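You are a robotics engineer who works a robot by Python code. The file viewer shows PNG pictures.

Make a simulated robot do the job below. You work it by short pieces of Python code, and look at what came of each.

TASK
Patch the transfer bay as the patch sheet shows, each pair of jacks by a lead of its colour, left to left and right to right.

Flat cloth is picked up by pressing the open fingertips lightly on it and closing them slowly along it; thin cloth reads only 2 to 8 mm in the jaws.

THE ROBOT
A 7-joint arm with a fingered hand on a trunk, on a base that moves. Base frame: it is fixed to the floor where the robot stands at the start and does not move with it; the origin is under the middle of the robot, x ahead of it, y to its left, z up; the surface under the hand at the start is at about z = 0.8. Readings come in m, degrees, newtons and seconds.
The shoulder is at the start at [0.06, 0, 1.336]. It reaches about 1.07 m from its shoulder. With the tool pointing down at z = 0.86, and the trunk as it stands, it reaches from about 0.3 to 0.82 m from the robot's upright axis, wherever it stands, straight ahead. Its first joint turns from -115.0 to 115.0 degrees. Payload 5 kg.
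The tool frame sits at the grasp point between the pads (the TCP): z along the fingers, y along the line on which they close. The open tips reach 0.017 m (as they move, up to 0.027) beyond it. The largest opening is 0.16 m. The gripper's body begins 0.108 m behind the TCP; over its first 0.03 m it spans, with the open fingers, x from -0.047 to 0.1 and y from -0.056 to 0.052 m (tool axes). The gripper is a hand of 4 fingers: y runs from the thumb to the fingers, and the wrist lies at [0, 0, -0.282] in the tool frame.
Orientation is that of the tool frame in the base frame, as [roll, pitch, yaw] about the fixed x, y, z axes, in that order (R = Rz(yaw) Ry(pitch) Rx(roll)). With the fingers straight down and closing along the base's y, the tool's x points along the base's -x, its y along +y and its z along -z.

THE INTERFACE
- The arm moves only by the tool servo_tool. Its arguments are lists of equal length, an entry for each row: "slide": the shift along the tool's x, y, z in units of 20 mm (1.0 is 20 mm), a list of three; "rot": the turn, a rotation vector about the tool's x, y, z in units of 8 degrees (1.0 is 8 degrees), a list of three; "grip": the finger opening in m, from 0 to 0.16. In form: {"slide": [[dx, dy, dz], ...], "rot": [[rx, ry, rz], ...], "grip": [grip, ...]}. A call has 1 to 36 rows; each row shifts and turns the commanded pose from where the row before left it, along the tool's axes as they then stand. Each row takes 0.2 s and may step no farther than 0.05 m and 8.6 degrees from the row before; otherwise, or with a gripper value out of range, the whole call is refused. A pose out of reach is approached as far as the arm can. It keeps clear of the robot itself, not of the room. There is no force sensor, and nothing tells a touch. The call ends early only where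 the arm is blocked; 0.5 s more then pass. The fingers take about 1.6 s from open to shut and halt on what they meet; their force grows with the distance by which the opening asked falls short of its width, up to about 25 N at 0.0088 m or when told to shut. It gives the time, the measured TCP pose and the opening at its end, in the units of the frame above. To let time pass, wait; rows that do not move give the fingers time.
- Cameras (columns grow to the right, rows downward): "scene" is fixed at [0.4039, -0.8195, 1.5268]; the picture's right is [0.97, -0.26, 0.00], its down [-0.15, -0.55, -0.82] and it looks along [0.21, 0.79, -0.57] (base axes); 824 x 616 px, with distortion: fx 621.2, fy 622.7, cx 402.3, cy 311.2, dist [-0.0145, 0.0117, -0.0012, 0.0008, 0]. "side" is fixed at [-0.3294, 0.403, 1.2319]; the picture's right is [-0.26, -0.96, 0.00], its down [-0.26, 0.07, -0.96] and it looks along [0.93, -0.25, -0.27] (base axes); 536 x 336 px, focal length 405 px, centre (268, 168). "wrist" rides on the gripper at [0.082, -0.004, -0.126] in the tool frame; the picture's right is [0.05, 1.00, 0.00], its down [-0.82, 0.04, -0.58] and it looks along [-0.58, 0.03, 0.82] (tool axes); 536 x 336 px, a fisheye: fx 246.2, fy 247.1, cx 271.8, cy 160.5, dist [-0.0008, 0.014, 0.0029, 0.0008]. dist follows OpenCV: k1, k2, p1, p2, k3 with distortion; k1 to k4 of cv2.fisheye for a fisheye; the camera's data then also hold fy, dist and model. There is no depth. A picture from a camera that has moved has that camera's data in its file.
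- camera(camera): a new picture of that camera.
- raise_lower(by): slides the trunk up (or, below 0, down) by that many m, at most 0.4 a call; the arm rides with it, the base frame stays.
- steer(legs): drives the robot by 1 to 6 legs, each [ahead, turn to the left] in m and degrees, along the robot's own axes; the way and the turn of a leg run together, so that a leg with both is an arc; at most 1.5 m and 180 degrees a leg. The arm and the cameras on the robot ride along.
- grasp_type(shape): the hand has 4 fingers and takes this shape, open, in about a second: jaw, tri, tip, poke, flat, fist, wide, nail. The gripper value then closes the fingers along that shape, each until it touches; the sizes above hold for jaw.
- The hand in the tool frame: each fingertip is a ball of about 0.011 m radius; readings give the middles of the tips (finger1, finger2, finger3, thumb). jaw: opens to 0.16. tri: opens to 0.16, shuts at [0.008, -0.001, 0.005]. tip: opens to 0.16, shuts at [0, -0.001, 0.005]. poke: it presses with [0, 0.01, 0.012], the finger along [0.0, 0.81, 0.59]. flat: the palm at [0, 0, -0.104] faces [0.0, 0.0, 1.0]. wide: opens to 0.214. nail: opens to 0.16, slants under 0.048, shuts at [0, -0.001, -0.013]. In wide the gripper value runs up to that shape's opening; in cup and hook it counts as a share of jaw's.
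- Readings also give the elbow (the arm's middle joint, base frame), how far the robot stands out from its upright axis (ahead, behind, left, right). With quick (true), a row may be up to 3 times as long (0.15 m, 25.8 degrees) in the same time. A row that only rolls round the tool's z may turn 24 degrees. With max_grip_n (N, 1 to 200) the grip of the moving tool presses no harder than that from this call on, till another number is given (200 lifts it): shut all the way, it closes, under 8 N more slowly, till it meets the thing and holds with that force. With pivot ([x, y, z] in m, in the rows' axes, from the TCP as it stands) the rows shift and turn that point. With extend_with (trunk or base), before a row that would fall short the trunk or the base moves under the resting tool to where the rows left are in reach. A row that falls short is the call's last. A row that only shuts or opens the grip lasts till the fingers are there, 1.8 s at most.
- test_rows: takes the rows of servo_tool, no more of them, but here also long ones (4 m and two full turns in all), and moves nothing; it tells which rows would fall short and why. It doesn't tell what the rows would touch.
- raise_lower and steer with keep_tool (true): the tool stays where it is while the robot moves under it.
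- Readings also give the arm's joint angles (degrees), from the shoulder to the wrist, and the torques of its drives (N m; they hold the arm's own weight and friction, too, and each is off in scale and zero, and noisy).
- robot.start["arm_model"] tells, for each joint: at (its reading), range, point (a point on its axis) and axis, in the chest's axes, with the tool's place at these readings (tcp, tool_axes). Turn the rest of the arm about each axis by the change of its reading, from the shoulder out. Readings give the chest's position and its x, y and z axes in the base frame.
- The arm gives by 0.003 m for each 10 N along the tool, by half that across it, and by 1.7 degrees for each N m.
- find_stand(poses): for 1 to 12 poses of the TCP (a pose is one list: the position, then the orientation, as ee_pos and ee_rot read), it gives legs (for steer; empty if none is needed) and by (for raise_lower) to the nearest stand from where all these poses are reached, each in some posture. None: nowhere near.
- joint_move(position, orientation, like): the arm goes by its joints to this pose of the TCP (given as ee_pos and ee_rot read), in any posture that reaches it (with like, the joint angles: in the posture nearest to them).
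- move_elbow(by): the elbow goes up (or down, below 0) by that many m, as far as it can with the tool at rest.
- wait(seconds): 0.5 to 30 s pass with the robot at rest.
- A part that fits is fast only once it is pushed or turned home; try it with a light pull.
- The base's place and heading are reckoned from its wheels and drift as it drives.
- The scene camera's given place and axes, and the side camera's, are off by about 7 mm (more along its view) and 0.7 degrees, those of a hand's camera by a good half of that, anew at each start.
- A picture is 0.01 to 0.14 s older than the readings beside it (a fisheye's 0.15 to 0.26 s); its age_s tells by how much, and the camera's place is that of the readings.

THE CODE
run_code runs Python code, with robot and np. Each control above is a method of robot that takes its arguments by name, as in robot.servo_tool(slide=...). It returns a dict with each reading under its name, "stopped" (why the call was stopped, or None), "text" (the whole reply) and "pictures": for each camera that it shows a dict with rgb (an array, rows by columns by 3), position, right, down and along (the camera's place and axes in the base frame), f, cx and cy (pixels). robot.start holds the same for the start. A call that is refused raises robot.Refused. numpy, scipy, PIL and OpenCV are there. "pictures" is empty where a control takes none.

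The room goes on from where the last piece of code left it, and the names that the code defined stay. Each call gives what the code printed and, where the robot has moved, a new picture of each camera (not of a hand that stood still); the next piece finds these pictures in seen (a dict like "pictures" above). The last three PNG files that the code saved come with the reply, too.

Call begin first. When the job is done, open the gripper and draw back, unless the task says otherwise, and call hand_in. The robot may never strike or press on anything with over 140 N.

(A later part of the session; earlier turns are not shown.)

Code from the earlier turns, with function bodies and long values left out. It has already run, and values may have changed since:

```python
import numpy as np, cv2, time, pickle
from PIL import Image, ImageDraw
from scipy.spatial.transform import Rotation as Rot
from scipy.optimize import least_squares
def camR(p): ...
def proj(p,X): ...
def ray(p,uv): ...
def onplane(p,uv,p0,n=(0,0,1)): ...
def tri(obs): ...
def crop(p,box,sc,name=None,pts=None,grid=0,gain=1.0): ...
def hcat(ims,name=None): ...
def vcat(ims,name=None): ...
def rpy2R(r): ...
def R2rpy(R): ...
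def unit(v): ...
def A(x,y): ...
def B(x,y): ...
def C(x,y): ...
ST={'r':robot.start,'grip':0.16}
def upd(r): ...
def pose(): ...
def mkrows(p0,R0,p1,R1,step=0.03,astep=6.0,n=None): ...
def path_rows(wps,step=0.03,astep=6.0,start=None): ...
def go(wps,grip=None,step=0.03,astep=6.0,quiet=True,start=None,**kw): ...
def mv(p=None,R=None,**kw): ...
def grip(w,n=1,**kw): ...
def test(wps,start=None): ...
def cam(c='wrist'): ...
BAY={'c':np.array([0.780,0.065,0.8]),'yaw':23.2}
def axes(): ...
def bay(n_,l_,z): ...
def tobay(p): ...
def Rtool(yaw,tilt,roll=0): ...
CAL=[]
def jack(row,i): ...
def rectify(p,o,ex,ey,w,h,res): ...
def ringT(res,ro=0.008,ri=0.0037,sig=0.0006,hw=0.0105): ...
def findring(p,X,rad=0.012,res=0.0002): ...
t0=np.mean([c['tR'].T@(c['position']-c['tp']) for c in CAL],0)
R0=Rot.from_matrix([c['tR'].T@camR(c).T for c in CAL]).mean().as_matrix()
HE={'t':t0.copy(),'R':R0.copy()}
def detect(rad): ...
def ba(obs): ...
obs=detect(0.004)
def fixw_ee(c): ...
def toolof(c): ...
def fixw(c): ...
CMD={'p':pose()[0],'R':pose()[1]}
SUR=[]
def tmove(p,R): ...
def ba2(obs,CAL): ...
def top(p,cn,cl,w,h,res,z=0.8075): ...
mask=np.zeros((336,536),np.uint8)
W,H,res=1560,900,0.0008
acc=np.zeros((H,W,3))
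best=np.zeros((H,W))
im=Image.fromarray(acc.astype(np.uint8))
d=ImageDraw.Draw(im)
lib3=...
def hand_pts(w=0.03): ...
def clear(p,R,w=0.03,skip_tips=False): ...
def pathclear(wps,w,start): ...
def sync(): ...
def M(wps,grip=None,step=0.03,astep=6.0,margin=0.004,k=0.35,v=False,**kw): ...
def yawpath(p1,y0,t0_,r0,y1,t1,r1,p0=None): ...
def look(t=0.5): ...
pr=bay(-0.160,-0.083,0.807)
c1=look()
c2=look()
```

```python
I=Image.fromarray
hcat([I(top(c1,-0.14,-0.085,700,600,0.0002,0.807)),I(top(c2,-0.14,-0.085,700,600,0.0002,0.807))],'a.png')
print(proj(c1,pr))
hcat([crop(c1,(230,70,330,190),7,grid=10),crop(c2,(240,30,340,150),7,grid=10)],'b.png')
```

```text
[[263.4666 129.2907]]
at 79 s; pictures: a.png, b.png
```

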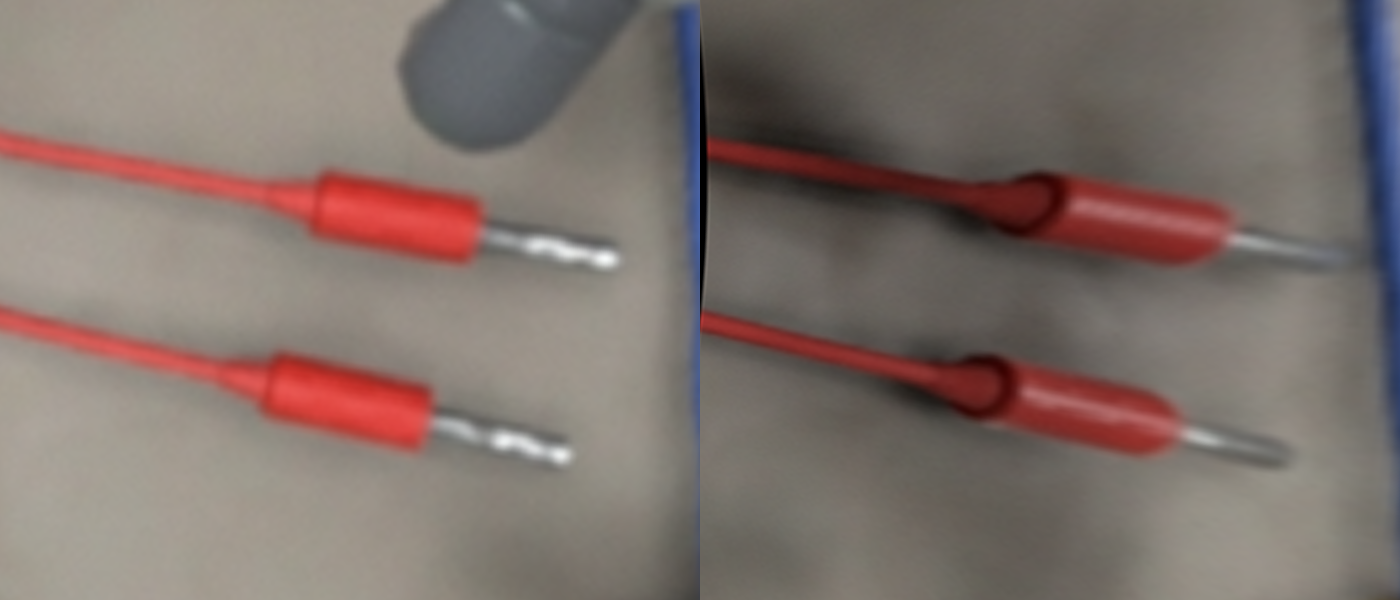

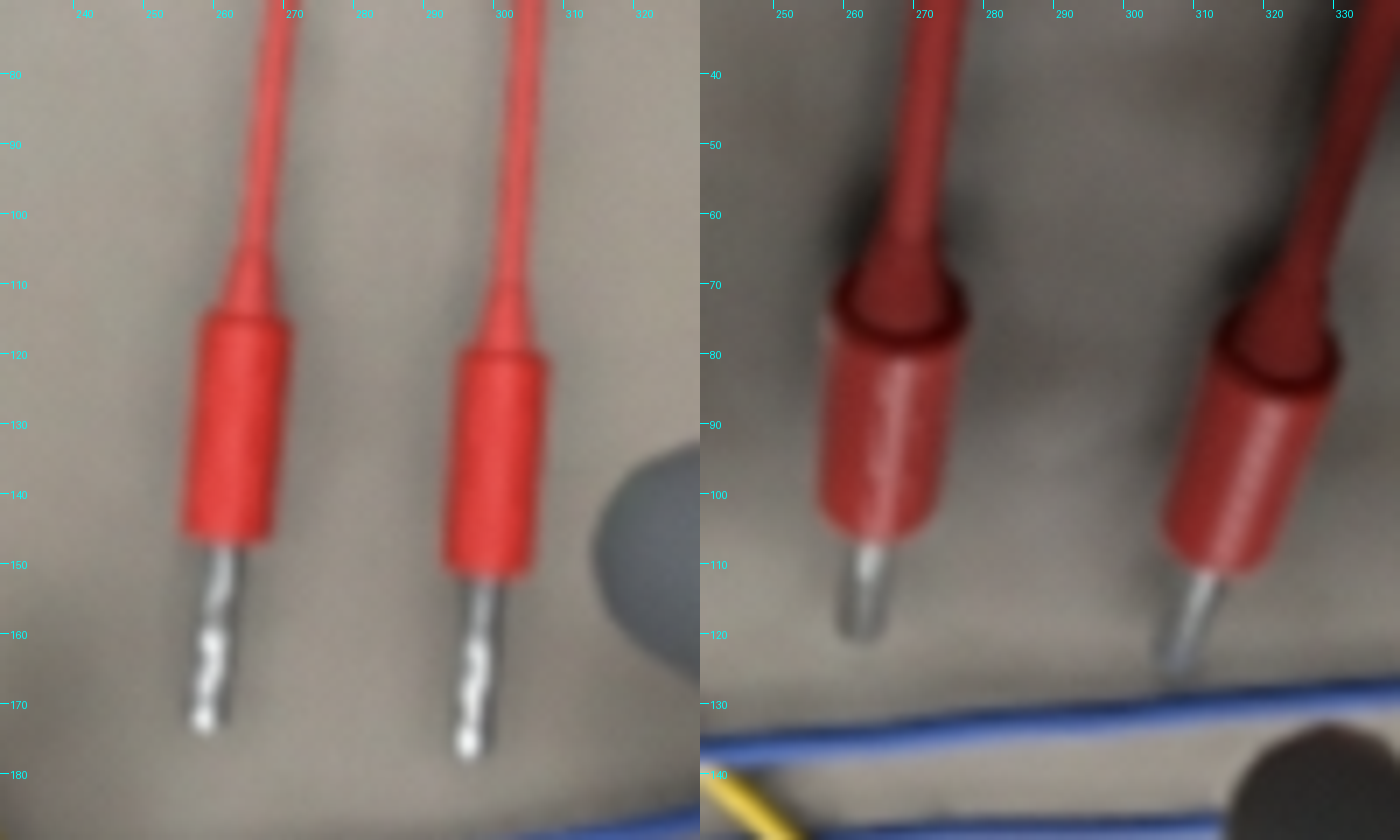

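```python
lib4 = r'''
from scipy.spatial import ConvexHull
PL=dict(Lb=0.0325,rb=0.0065,Lc=0.010,rc=0.0045,rw=0.0022,Lt=0.0285,rt=0.0031)
def perp(d):
    a=np.cross(d,[0,0,1.]) if abs(d[2])<0.9 else np.cross(d,[1,0,0.]); a=unit(a); return a,np.cross(d,a)
ANG=np.linspace(0,2*np.pi,20,endpoint=False)
def rings(C,d,lst):
    a,b=perp(d); return np.concatenate([C+d*s+r*(np.cos(ANG)[:,None]*a+np.sin(ANG)[:,None]*b) for s,r in lst])
def parts(C,d):
    h=PL['Lb']/2; rt=PL['rt']; e=h+PL['Lt']
    return [rings(C,d,[(-h,PL['rb']),(h,PL['rb'])]),rings(C,d,[(-h,PL['rc']),(-h-PL['Lc'],PL['rw'])]),
            rings(C,d,[(h,rt),(e-rt,rt),(e-rt*0.5,rt*0.866),(e-rt*0.134,rt*0.5),(e,0.0001)])]
def hull(p,X):
    u=proj(p,X); return u[ConvexHull(u).vertices]
def sdpoly(V,P):
    E=np.roll(V,-1,0)-V; L=np.linalg.norm(E,axis=1); N=np.stack([E[:,1],-E[:,0]],1)/L[:,None]
    return (P@N.T-(V*N).sum(1)).max(1)
def colormap(rgb,col):
    f=rgb.astype(np.float32); R,G,B=f[...,0],f[...,1],f[...,2]; S=f.sum(2)/3+15
    if col=='red': return np.clip(((R-np.maximum(G,B))/S-0.12)/0.5,0,1)
    if col=='blue': return np.clip(((B-R)/S-0.10)/0.55,0,1)
    if col=='green': return np.clip(((G-R)/S-0.06)/0.5,0,1)
    if col=='yellow': return np.clip(((np.minimum(R,G)-B)/S-0.16)/0.6,0,1)
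    if col=='white':
        m=f.min(2); hi=np.percentile(m,96); lo=np.median(m); return np.clip((m-lo-0.25*(hi-lo))/(0.45*(hi-lo)+1),0,1)
def dvec(yaw,pitch=0):
    a=np.radians(yaw); b=np.radians(pitch); return np.array([np.cos(a)*np.cos(b),np.sin(a)*np.cos(b),np.sin(b)])
def sil(p,C,d,P,sig=0.55):
    A=parts(C,d); s=np.minimum(sdpoly(hull(p,A[0]),P),sdpoly(hull(p,A[1]),P)); return 1/(1+np.exp(np.clip(s/sig,-30,30)))
def roi(p,C,d,col,m=5):
    A=parts(C,d); V=hull(p,np.r_[A[0],A[1]]); lo=np.maximum(np.floor(V.min(0)-m-8),0).astype(int); hi=np.minimum(np.ceil(V.max(0)+m+8),np.array(p['rgb'].shape[1::-1])).astype(int)
    yy,xx=np.mgrid[lo[1]:hi[1],lo[0]:hi[0]]; P=np.stack([xx.ravel(),yy.ravel()],1).astype(float)
    a=colormap(p['rgb'][lo[1]:hi[1],lo[0]:hi[0]],col).ravel(); k=sdpoly(V,P)<m
    u=proj(p,[C-d*(PL['Lb']/2+PL['Lc']),C]); ax=unit(u[1]-u[0]); k&=((P-u[0])@ax>-0.5)|(sdpoly(hull(p,A[0]),P)<m)
    return P[k],a[k]
def fitplug(ps,col,C,yaw,free_z=False,it=3):
    x=np.r_[np.array(C,float),yaw,0.]; 
    for j in range(it):
        sig=[1.6,0.8,0.55][min(j,2)]; RO=[roi(p,x[:3],dvec(x[3],x[4]),col,[9,6,4][min(j,2)]) for p in ps]; z0=x[2]
        def res(y):
            return np.concatenate([sil(p,y[:3],dvec(y[3],y[4]),P,sig)-a for p,(P,a) in zip(ps,RO)]+[[(y[2]-C[2])/(0.02 if free_z else 0.00002),y[4]/(10 if free_z else 0.05)]])
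        s=least_squares(res,x,x_scale=[.001,.001,.001,2,2],diff_step=None,loss='soft_l1',f_scale=0.3,max_nfev=25); x=s.x
    return x,float(np.sqrt(np.mean(s.fun**2)))
def overlay(p,C,d,half=45,sc=6,extra=None,gain=1.0,ctr=None):
    u=proj(p,C+d*0.01)[0] if ctr is None else ctr; box=[int(u[0])-half,int(u[1])-half,int(u[0])+half,int(u[1])+half]
    im=crop(p,box,sc,gain=gain,pts=extra); dr=ImageDraw.Draw(im)
    for X in parts(C,d):
        V=(hull(p,X)-box[:2]+0.5)*sc; V=np.r_[V,V[:1]]
        for a,b in zip(V[:-1],V[1:]):
            for t in np.linspace(0,1,max(2,int(np.linalg.norm(b-a)/5)),endpoint=False): q=a+(b-a)*t; dr.point([tuple(q),(q[0]+1,q[1])],fill=(0,255,255))
    return im
'''
open('lib4.py','w').write(lib4); exec(lib4)
t=time.time()
for C0 in [pr,bay(-0.122,-0.095,0.807)]:
    x,e=fitplug([c1,c2],'red',C0,-77,True); print(x,tobay(x[:3]),e)
    for c in (c1,c2): y,e=fitplug([c],'red',np.r_[x[:2],0.8065],-77); print('  ',y,e)
    if C0 is pr: xr=x
print(time.time()-t)
hcat([overlay(c,xr[:3],dvec(*xr[3:]),sc=7) for c in (c1,c2)],'a.png')
```

```text
[  0.6629  -0.0792   0.8083 -80.1373   3.016 ] [-0.1603 -0.0835  0.8083] 0.13049677802201812
   [  0.6631  -0.0797   0.8065 -80.3028  -0.0003] 0.14415036787323338
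   [  0.6634  -0.0819   0.8065 -79.7973   0.002 ] 0.12645372544122982
[  0.7002  -0.0739   0.8087 -77.5713   1.1922] [-0.1238 -0.0932  0.8087] 0.1307939154766883
   [  0.7008  -0.0744   0.8065 -77.489   -0.0003] 0.14904841085262566
   [  0.7015  -0.0765   0.8065 -77.2124   0.0017] 0.1367219192319973
2.5297651290893555
at 79 s; pictures: a.png
```

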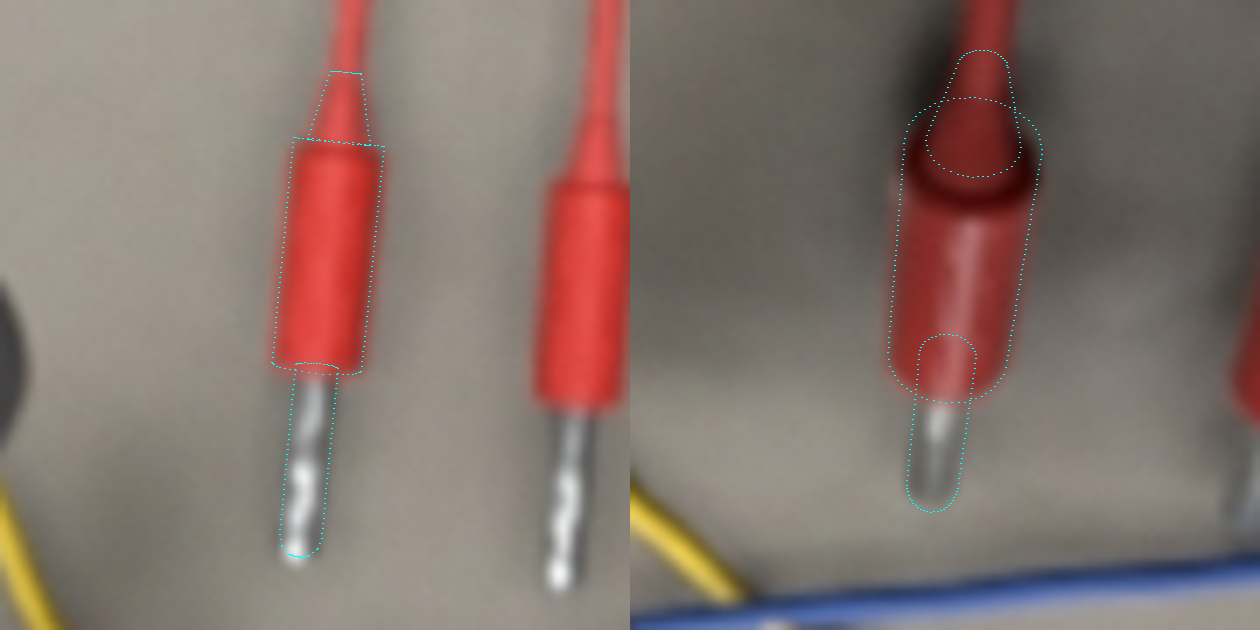

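```python
PL.update(Lb=0.032,Lt=0.030); ZP=0.8078
PIN=np.array([0,-0.001,0.005])
x,e=fitplug([c1,c2],'red',np.r_[xr[:2],ZP],-80); print(x,e)
def gpose(x,tilt=42,roll=3.5,s=-0.005,zb=0.8115,flip=0):
    R=Rtool(x[3]+flip,tilt,roll); P=x[:3]+dvec(x[3])*s; P[2]=zb; return P-R@PIN,R
pg,Rg=gpose(x); print(clear(pg,Rg,0.026,True), (pg+hand_pts(0.026)[:,:3]@Rg.T)[:,2]-hand_pts()[:,3])
r=M([(pg+[0,0,0.025],Rg)],grip=0.026,v=True); r=grip(0.026,3); c3=look(); print(c3['tips'])
x3,e=fitplug([c3],'red',np.r_[xr[:2],ZP],-80); print(x3,e)
r=M([(pg,Rg)],step=0.006,margin=0.0,v=True); c4=look(); print(c4['tips'],tobay(pose()[0])-tobay(pg),ST['r']['joint torques'])
hcat([overlay(c,x[:3],dvec(*x[3:]),half=70,sc=5,extra=proj(c,c['tp2']+c['tips']@c['tR2'].T)) for c in (c3,c4)],'a.png')
s_=cam('scene'); crop(s_,(360,280,520,440),6,'b.png')
```

```text
[  0.6631  -0.0799   0.8078 -79.9706   0.0016] 0.13121992633887086
[0.0022 0.0185 0.0875] [0.7997 0.8098 0.8266 0.8536 0.8744 0.8012 0.816  0.8426 0.8022 0.8104 0.8269 0.8559 0.8423 0.8505 0.867  0.8959 0.8648 0.918  0.926  0.9644 0.8293]
bay [-0.157  -0.0761  0.8406] err [0.6 0.5 0.3] ang 0.48 w 0.0322 q [-47.5, 92.8, -52.2, 83.2, 21.9, 35.4, -8.2]
[[ 0.0304  0.125  -0.0143]
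 [-0.0006  0.0233  0.0061]
 [-0.0294  0.1243 -0.0155]
 [ 0.     -0.0252  0.0035]]
[  0.663   -0.0801   0.8078 -79.696    0.0054] 0.17444573789118414
bay [-0.1573 -0.0746  0.8199] err [-0.2  1.8  4.6] ang 0.68 w 0.0267 q [-47.4, 95.9, -52.1, 80.6, 21.4, 36.0, -6.5]
[[ 0.0304  0.125  -0.0143]
 [ 0.      0.023   0.0075]
 [-0.0294  0.1243 -0.0155]
 [-0.0003 -0.0252  0.004 ]] [0.0005 0.0017 0.0045] [-1.55, -23.42, -6.99, -2.79, 0.58, -0.56, 0.18]
at 83 s; pictures: scene, wrist, side, a.png, b.png
```

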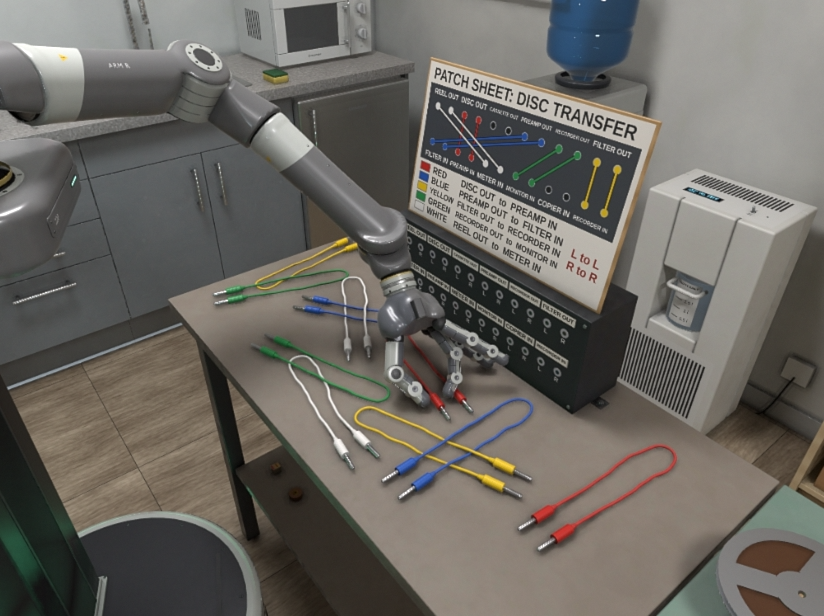

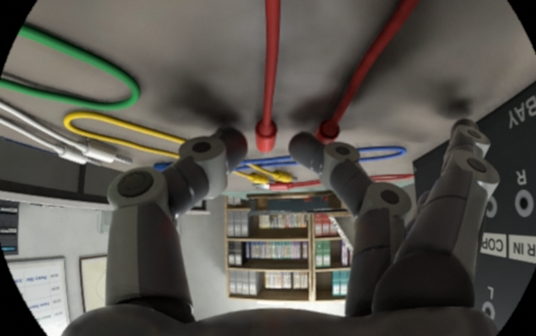

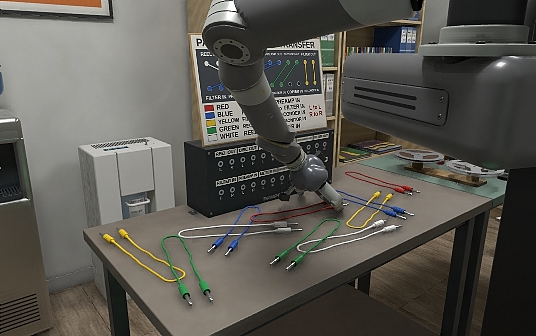

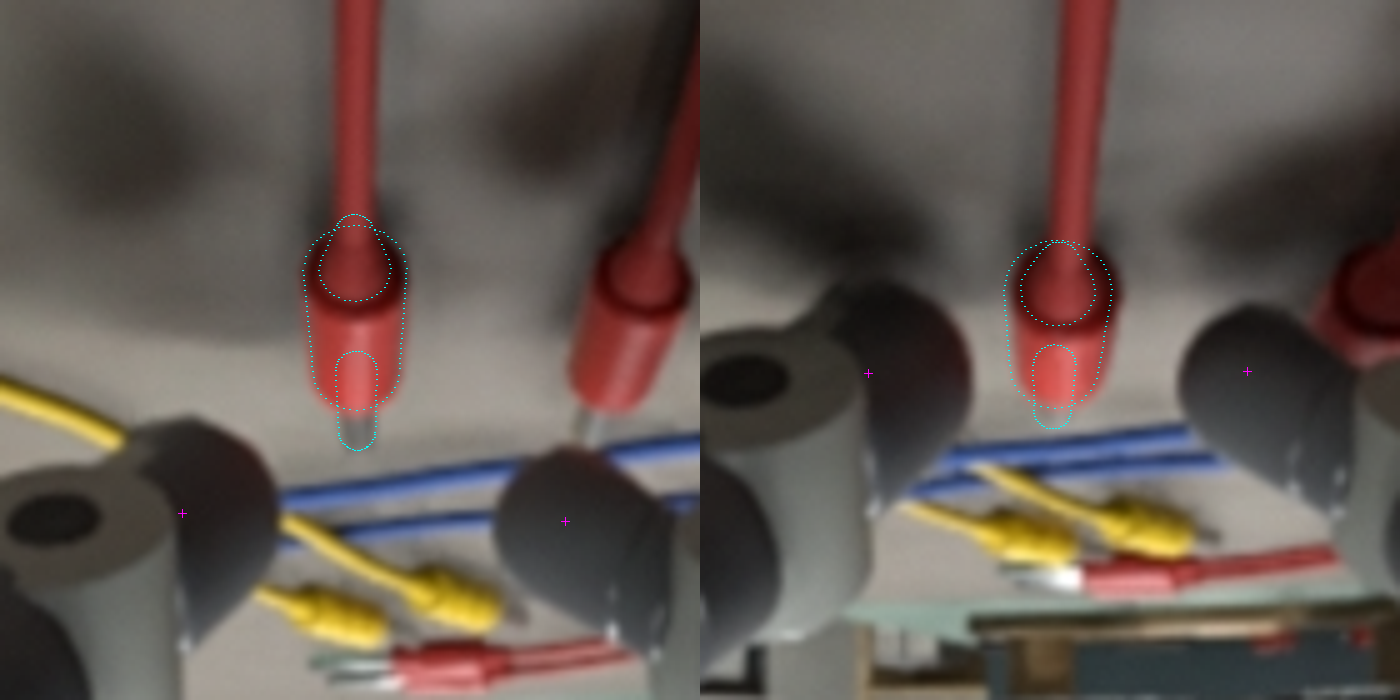

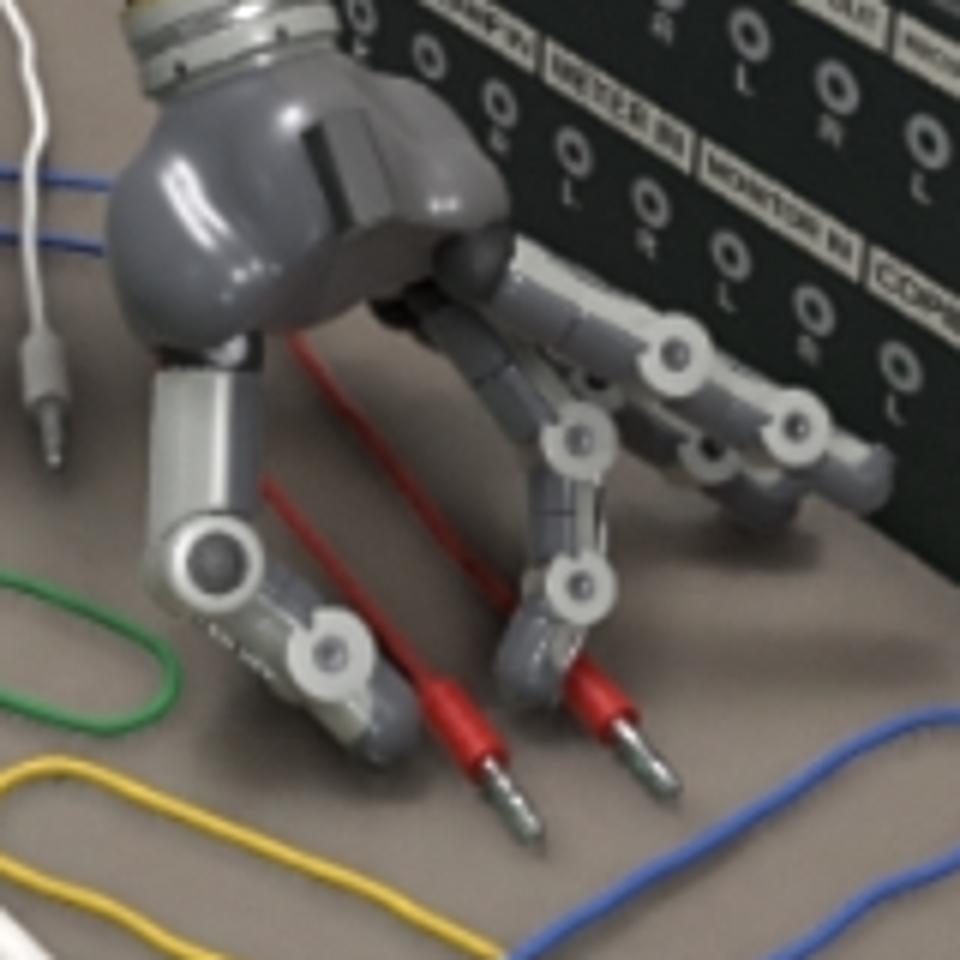

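```python
CMD['p']=pg+0.35*np.array([0,0.0018,0.0046])*0; CMD['R']=Rg
r=M([(pg+[0,0,0.012],Rg)],step=0.006,margin=0.0,k=0.5,v=True)
sh=-0.004*Rg[:,1]; sh[2]=0
for dz in [0.009,0.0075,0.006,0.0045,0.003,0.0015,0.0]:
    r=M([(pg+sh+[0,0,dz],Rg)],step=0.006,margin=0.0,k=0)
    print(dz,np.round((pose()[0]-CMD['p'])*1000,1),np.round(np.degrees(Rot.from_matrix(Rg.T@pose()[1]).as_rotvec()),2),r['joint torques'],r['fingertips'][1],r['fingertips'][3])
c5=look()
hcat([overlay(c,x[:3],dvec(*x[3:]),half=70,sc=5,extra=proj(c,c['tp2']+c['tips']@c['tR2'].T),gain=1.5) for c in (c4,c5)],'a.png')
r=M([(pg+sh+[0,0,0.003],Rg)],step=0.006,margin=0.0,k=0)
```

```text
bay [-0.1583 -0.0755  0.8288] err [-0.8  0.5  1.5] ang 0.37 w 0.0267 q [-47.6, 94.4, -51.8, 82.3, 21.7, 35.0, -7.0]
0.009 [-0.3  1.  -0.1] [ 0.06 -0.2   0.05] [-1.39, -27.29, -13.37, -0.58, -0.9, -0.44, 0.03] [-0.0002, 0.0242, 0.0064] [0.0, -0.0261, 0.0037]
0.0075 [-1.   0.4 -1.3] [ 0.06 -0.2   0.05] [-0.8, -26.84, -13.03, -0.94, -0.97, -0.31, 0.02] [-0.0002, 0.0242, 0.0064] [0.0, -0.0261, 0.0037]
0.006 [-1.8  1.3  0.4] [ 0.06 -0.2   0.05] [-1.58, -26.32, -12.94, -1.05, -0.93, -0.46, 0.03] [-0.0002, 0.0242, 0.0064] [0.0, -0.0261, 0.0037]
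0.0045 [-0.3 -0.   1. ] [ 0.06 -0.2   0.05] [-1.32, -26.31, -12.81, -1.32, -0.82, -0.37, 0.01] [-0.0002, 0.0242, 0.0064] [0.0, -0.0261, 0.0037]
0.003 [-0.  -0.2  2.3] [ 0.26 -0.1   0.05] [-0.64, -25.43, -11.94, -1.6, -0.6, -0.57, -0.04] [-0.0002, 0.0242, 0.0064] [0.0, -0.0261, 0.0037]
0.0015 [-0.   0.1  4. ] [ 0.46 -0.1   0.05] [-1.61, -24.95, -9.31, -2.17, 0.11, -0.53, 0.21] [-0.0002, 0.0242, 0.0064] [0.0, -0.0261, 0.0037]
0.0 [0.1 0.2 5.5] [ 0.49 -0.09 -0.02] [-1.15, -23.81, -7.85, -2.88, 0.54, -0.5, 0.32] [-0.0002, 0.0242, 0.0064] [0.0, -0.0261, 0.0037]
at 87 s; pictures: scene, wrist, side, a.png
```

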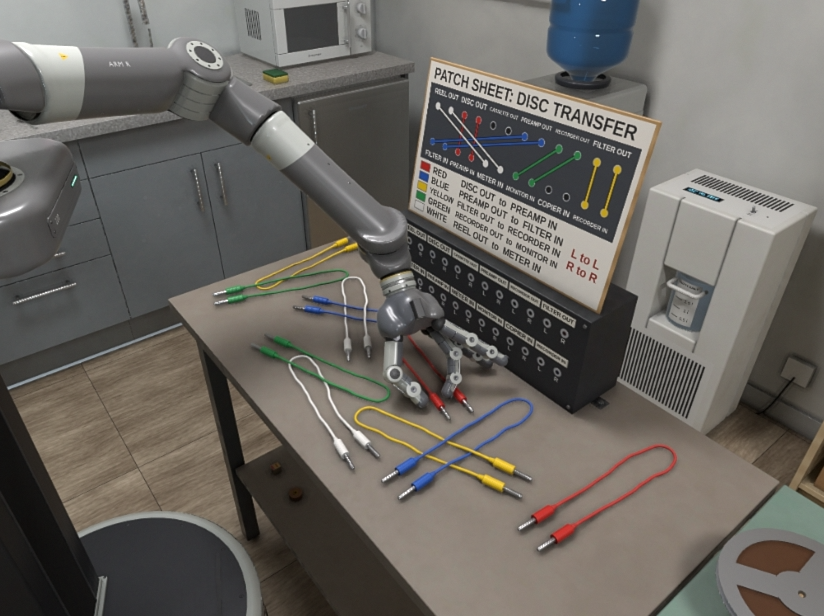

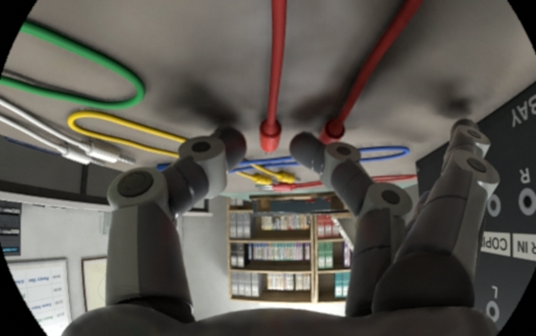

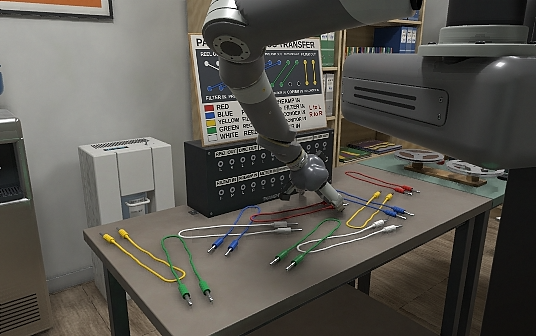

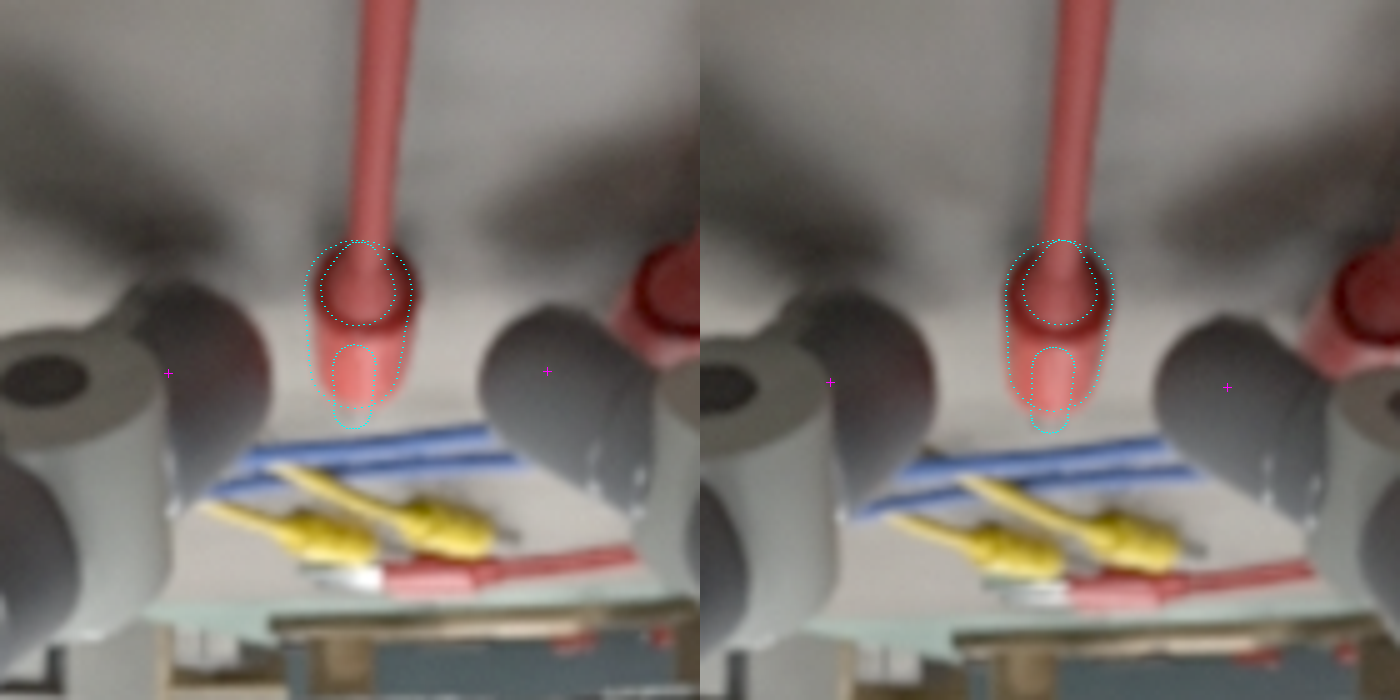

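```python
pg,Rg=gpose(x,tilt=37,roll=1.3,s=-0.0065,zb=0.8140)
r=M([(pg+[0,0,0.010],Rg)],step=0.006,margin=0.0,k=0.3,v=True)
for dz in [0.004,0.002,0.0005,-0.001]:
    r=M([(pg+[0,0,dz],Rg)],step=0.006,margin=-0.002,k=0)
    print(dz,np.round((pose()[0]-CMD['p'])*1000,1),np.round(np.degrees(Rot.from_matrix(Rg.T@pose()[1]).as_rotvec()),2),r['joint torques'])
c6=look()
r=grip(0.0,max_grip_n=10); print(r['grip_width'],r['fingertips'],r['time'],r['joint torques']); c7=look(); print(c7['w'],c7['tips'])
r=M([(pg+[0,0,0.03],Rg)],step=0.006,margin=-0.002,k=0.3,v=True); c8=look(); print(c8['w'],c8['tips'])
hcat([crop(c,(215,100,315,200),5,pts=proj(c,c['tp2']+c['tips']@c['tR2'].T),gain=1.4) for c in (c6,c7,c8)],'a.png')
s_=cam('scene'); crop(s_,(370,320,490,440),6,'b.png')
```

```text
bay [-0.1581 -0.0756  0.8275] err [-0.5 -0.7 -0.5] ang 0.13 w 0.0247 q [-42.9, 89.9, -48.3, 81.9, 20.9, 35.3, -12.7]
0.004 [-1.   0.3  0.3] [ 0.1  -0.11 -0.04] [-0.85, -28.27, -12.44, -2.02, -0.73, -0.52, -0.04]
0.002 [-0.1  0.8  0.4] [ 0.1  -0.11 -0.04] [-0.67, -27.05, -11.72, -2.82, -0.73, -0.41, -0.05]
0.0005 [-0.4  0.8  2.1] [ 0.08 -0.11 -0.2 ] [-1.82, -25.83, -10.15, -2.76, -0.34, -0.39, 0.05]
-0.001 [-0.3  0.7  3.5] [ 0.44 -0.11 -0.12] [-0.15, -26.04, -10.27, -2.78, -0.34, -0.58, -0.05]
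0.004 [[0.03, 0.1141, -0.0062], [-0.0006, 0.0054, 0.0051], [-0.03, 0.1132, -0.0049], [-0.0003, -0.0161, 0.0032]] 93.5 [-2.47, -25.53, -8.56, -1.89, -0.24, -0.21, -0.09]
0.0031 [[ 0.0293  0.1126 -0.0051]
 [-0.0001  0.0066  0.0055]
 [-0.0305  0.1118 -0.002 ]
 [-0.0002 -0.0156  0.0038]]
bay [-0.1577 -0.0753  0.8479] err [-0.2 -0.2 -0.1] ang 0.22 w 0.0001 q [-43.7, 88.9, -49.4, 83.4, 22.7, 35.7, -14.7]
0.0001 [[ 0.0297  0.0941  0.0039]
 [-0.0001  0.0042  0.005 ]
 [-0.0297  0.0989  0.002 ]
 [ 0.0002 -0.013   0.0034]]
at 96 s; pictures: scene, wrist, side, a.png, b.png
```

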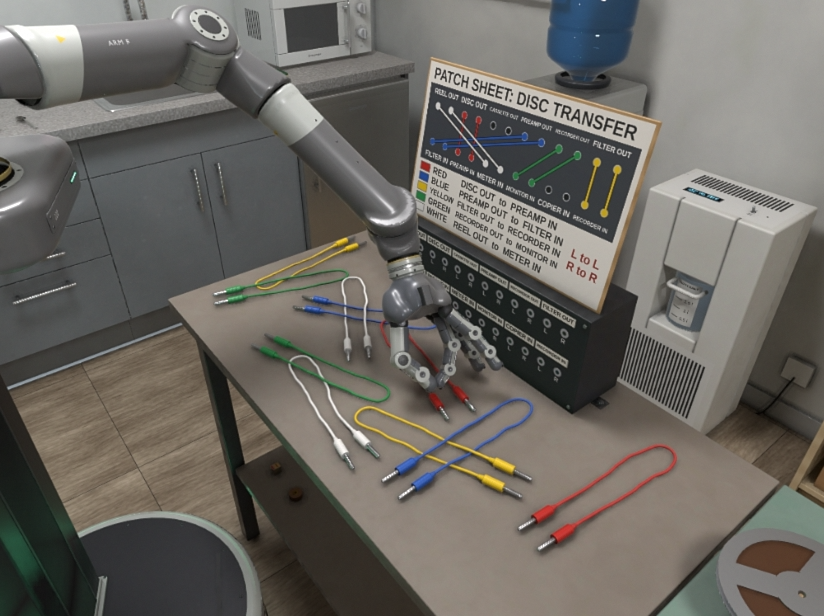

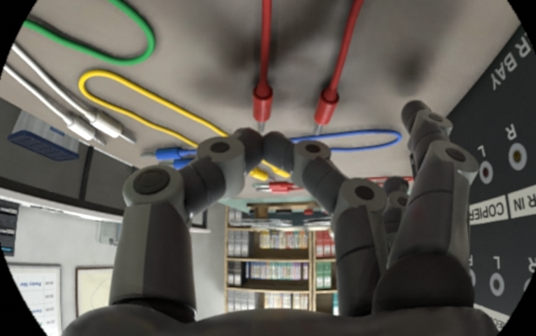

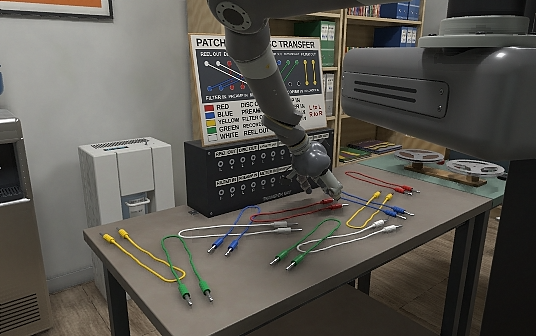

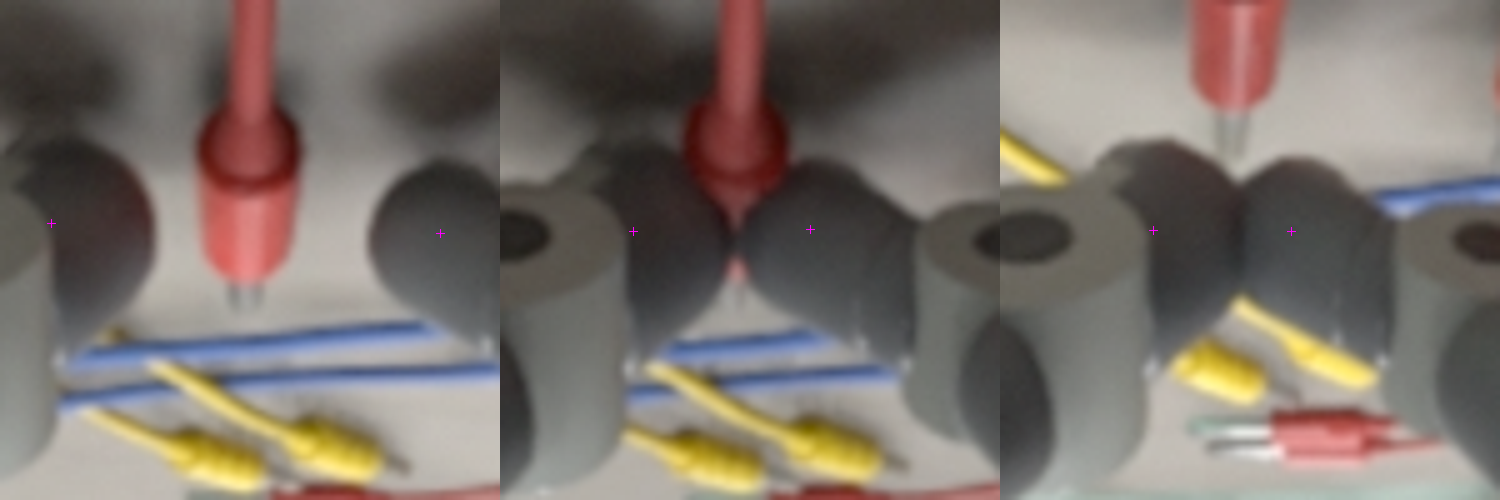

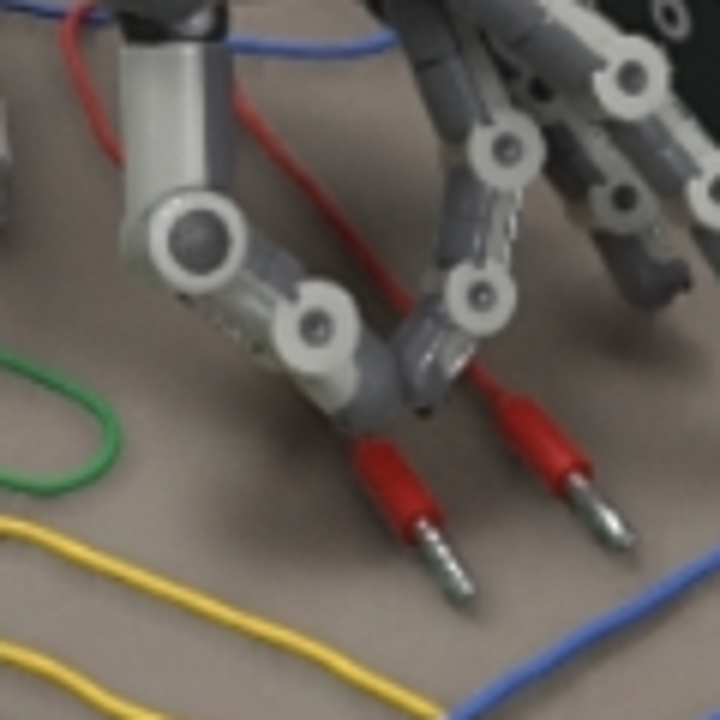

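```python
r=grip(0.026,max_grip_n=200); print(r['fingertips'])
pg,Rg=gpose(x,tilt=0,roll=-1,s=-0.004,zb=0.8130)
r=M([(CMD['p']+[0,0,0.01],None),(pg+[0,0,0.04],Rg)],v=True); c9=look()
x,e=fitplug([c9],'red',x[:3],x[3]); print(x,e)
pg,Rg=gpose(x,tilt=0,roll=-1,s=-0.004,zb=0.8130); print(clear(pg,Rg,0.026,True))
r=M([(pg+[0,0,0.010],Rg)],step=0.01,margin=0.0,k=0.3,v=True)
for dz in [0.005,0.003,0.0015,0.0,-0.0015]:
    r=M([(pg+[0,0,dz],Rg)],step=0.006,margin=-0.002,k=0)
    print(dz,np.round((pose()[0]-CMD['p'])*1000,1),np.round(np.degrees(Rot.from_matrix(Rg.T@pose()[1]).as_rotvec()),2),r['joint torques'])
c6=look()
r=grip(0.008); print(r['grip_width'],r['fingertips'],r['time'],r['joint torques']); c7=look(); print(c7['w'],c7['tips'],pose()[0]-pg)
r=M([(pg+[0,0,0.03],Rg)],step=0.006,margin=-0.002,k=0.3,v=True); c8=look(); print(c8['w'],c8['tips'])
hcat([crop(c,(215,100,315,200),5,pts=proj(c,c['tp2']+c['tips']@c['tR2'].T),gain=1.4) for c in (c6,c7,c8)],'a.png')
s_=cam('scene'); crop(s_,(370,320,490,440),6,'b.png')
```

```text
[[0.03, 0.1243, -0.0152], [0.0007, 0.0229, 0.0069], [-0.0299, 0.1233, -0.0127], [0.0001, -0.0259, 0.004]]
bay [-0.1582 -0.0799  0.8561] err [-0.   0.7 -1.9] ang 0.40 w 0.0241 q [-7.8, 70.1, -21.7, 80.8, 23.7, 42.8, -50.8]
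[  0.6627  -0.0791   0.8078 -81.5793   0.0007] 0.13979637654699975
[0.0188 0.0196 0.1147]
bay [-0.1594 -0.079   0.8271] err [-1.3  0.3 -0.9] ang 0.45 w 0.0241 q [-6.9, 73.6, -20.8, 78.5, 25.2, 41.5, -48.9]
0.005 [-0.   1.2  0.3] [0.1  0.2  0.12] [-1.5, -31.81, -5.52, -6.97, -0.28, -0.12, -0.06]
0.003 [-0.1 -0.5  0.5] [0.1  0.2  0.12] [-1.22, -32.49, -4.94, -6.6, -0.2, -0.23, -0.14]
0.0015 [ 0.2 -0.5  1.2] [0.1  0.2  0.12] [-0.65, -31.56, -5.03, -7.06, -0.19, -0.16, -0.08]
0.0 [-0.  -1.2  1.9] [0.1  0.2  0.12] [-0.12, -31.1, -4.73, -6.33, -0.2, -0.22, -0.1]
-0.0015 [-0.3 -1.2  2.9] [-0.1   0.1   0.22] [-1.08, -29.4, -4.16, -5.21, -0.13, 0.02, -0.05]
0.0118 [[0.03, 0.1243, -0.0152], [-0.0005, 0.0161, 0.0058], [-0.0299, 0.1233, -0.0127], [0.0001, -0.0196, 0.0036]] 104.8 [-1.73, -30.02, -4.7, -8.0, -0.1, -0.4, -0.1]
0.0113 [[ 0.0293  0.1115 -0.0036]
 [-0.0008  0.0136  0.0047]
 [-0.0299  0.1105 -0.0038]
 [ 0.0005 -0.0159  0.0031]] [-0.0003  0.0009  0.0001]
bay [-0.1591 -0.0804  0.8476] err [-0.4 -0.9 -0.4] ang 0.39 w 0.0071 q [-7.8, 71.5, -22.2, 80.0, 25.5, 42.9, -50.1]
0.0071 [[ 0.0307  0.1238 -0.0146]
 [ 0.0002  0.0141  0.006 ]
 [-0.0299  0.1247 -0.0147]
 [ 0.0001 -0.0173  0.004 ]]
at 108 s; pictures: scene, wrist, side, a.png, b.png
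```

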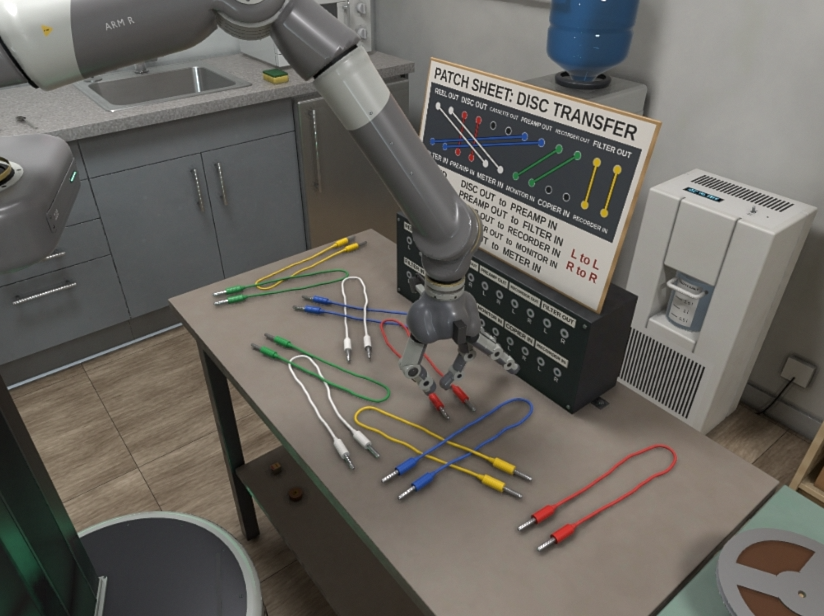

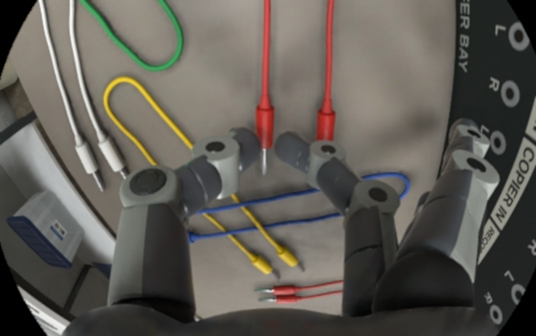

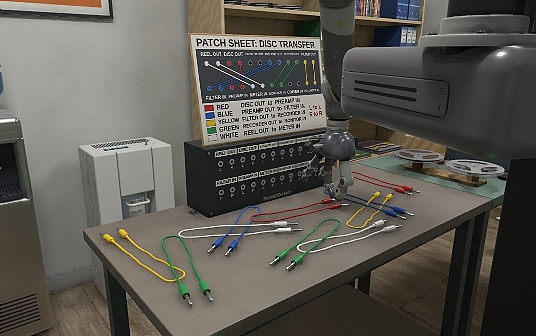

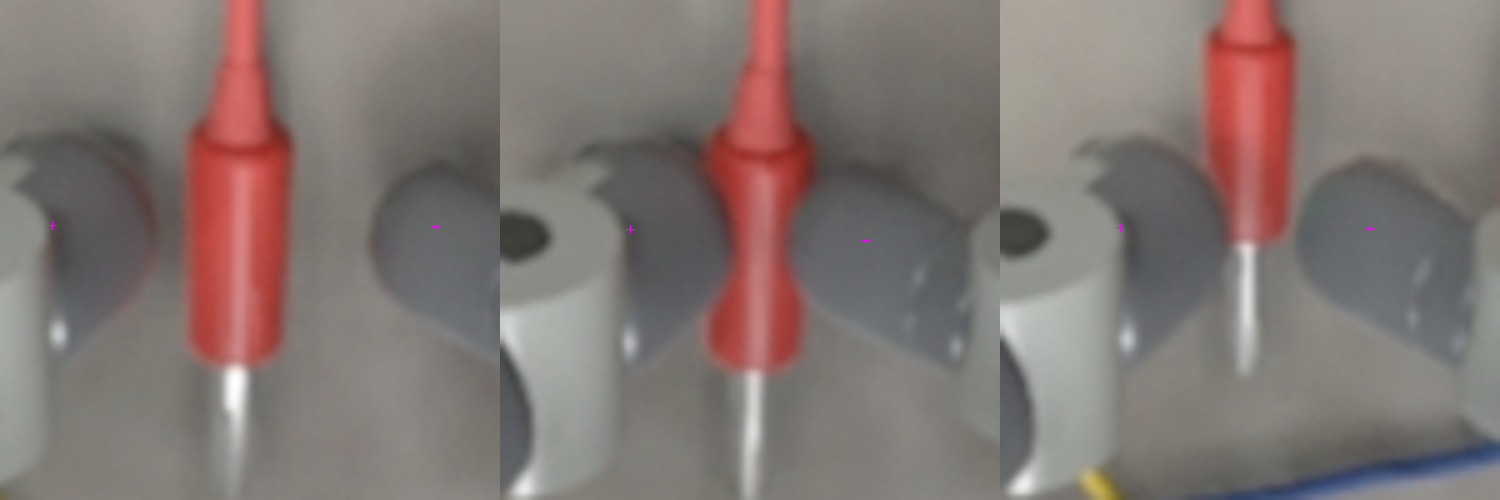

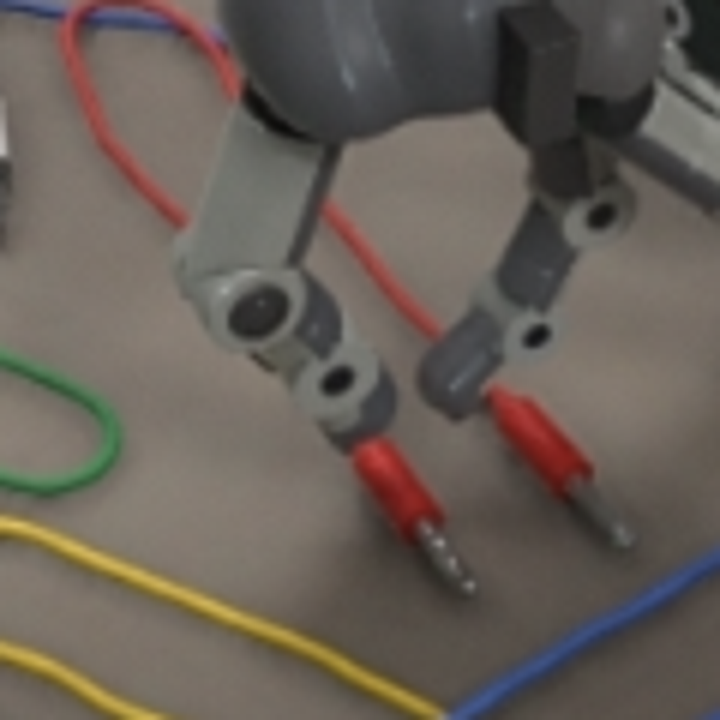

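```python
r=grip(0.026)
r=M([(pg+[0,0,0.006],Rg)],step=0.01,margin=0.0,k=0.3,v=True)
r=M([(pg+[0,0,-0.002],Rg)],step=0.003,margin=-0.002,k=0,v=True)
c6=look()
r=grip(0.0); print(r['grip_width'],r['fingertips'],r['time'],r['joint torques']); c7=look(); print(c7['w'],c7['tips'],pose()[0]-pg)
r=M([(pg+[0,0,0.03],Rg)],step=0.006,margin=-0.002,k=0.3,v=True); c8=look(); print(c8['w'],c8['tips'])
hcat([crop(c,(215,100,315,200),5,pts=proj(c,c['tp2']+c['tips']@c['tR2'].T),gain=1.4) for c in (c6,c7,c8)],'a.png')
s_=cam('scene'); crop(s_,(370,320,490,440),6,'b.png')
```

```text
bay [-0.1585 -0.0798  0.8236] err [-0.1 -0.1 -0.4] ang 0.24 w 0.0252 q [-7.3, 74.3, -21.4, 78.0, 26.3, 41.3, -49.4]
bay [-0.159  -0.0793  0.8178] err [-0.8  0.2  1.8] ang 0.31 w 0.0258 q [-7.1, 75.0, -21.2, 77.4, 26.5, 41.0, -49.3]
0.0144 [[0.0307, 0.1238, -0.0146], [0.0007, 0.0167, 0.0057], [-0.0299, 0.1247, -0.0147], [-0.0003, -0.0202, 0.004]] 111.3 [-1.75, -29.57, -4.78, -7.8, -0.06, -0.62, -0.06]
0.0084 [[ 0.0303  0.1248 -0.0142]
 [ 0.      0.0127  0.0066]
 [-0.03    0.1241 -0.0143]
 [-0.0003 -0.0183  0.0034]] [-0.0008 -0.0005  0.0006]
bay [-0.1579 -0.079   0.8481] err [0.1 0.9 0.1] ang 0.26 w 0.0 q [-7.7, 71.2, -21.7, 80.4, 25.3, 42.1, -49.5]
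0.0 [[ 0.0294  0.1037 -0.0012]
 [-0.0002  0.0072  0.0063]
 [-0.0296  0.1046  0.0012]
 [ 0.0002 -0.0084  0.0029]]
at 114 s; pictures: scene, wrist, side, a.png, b.png
```

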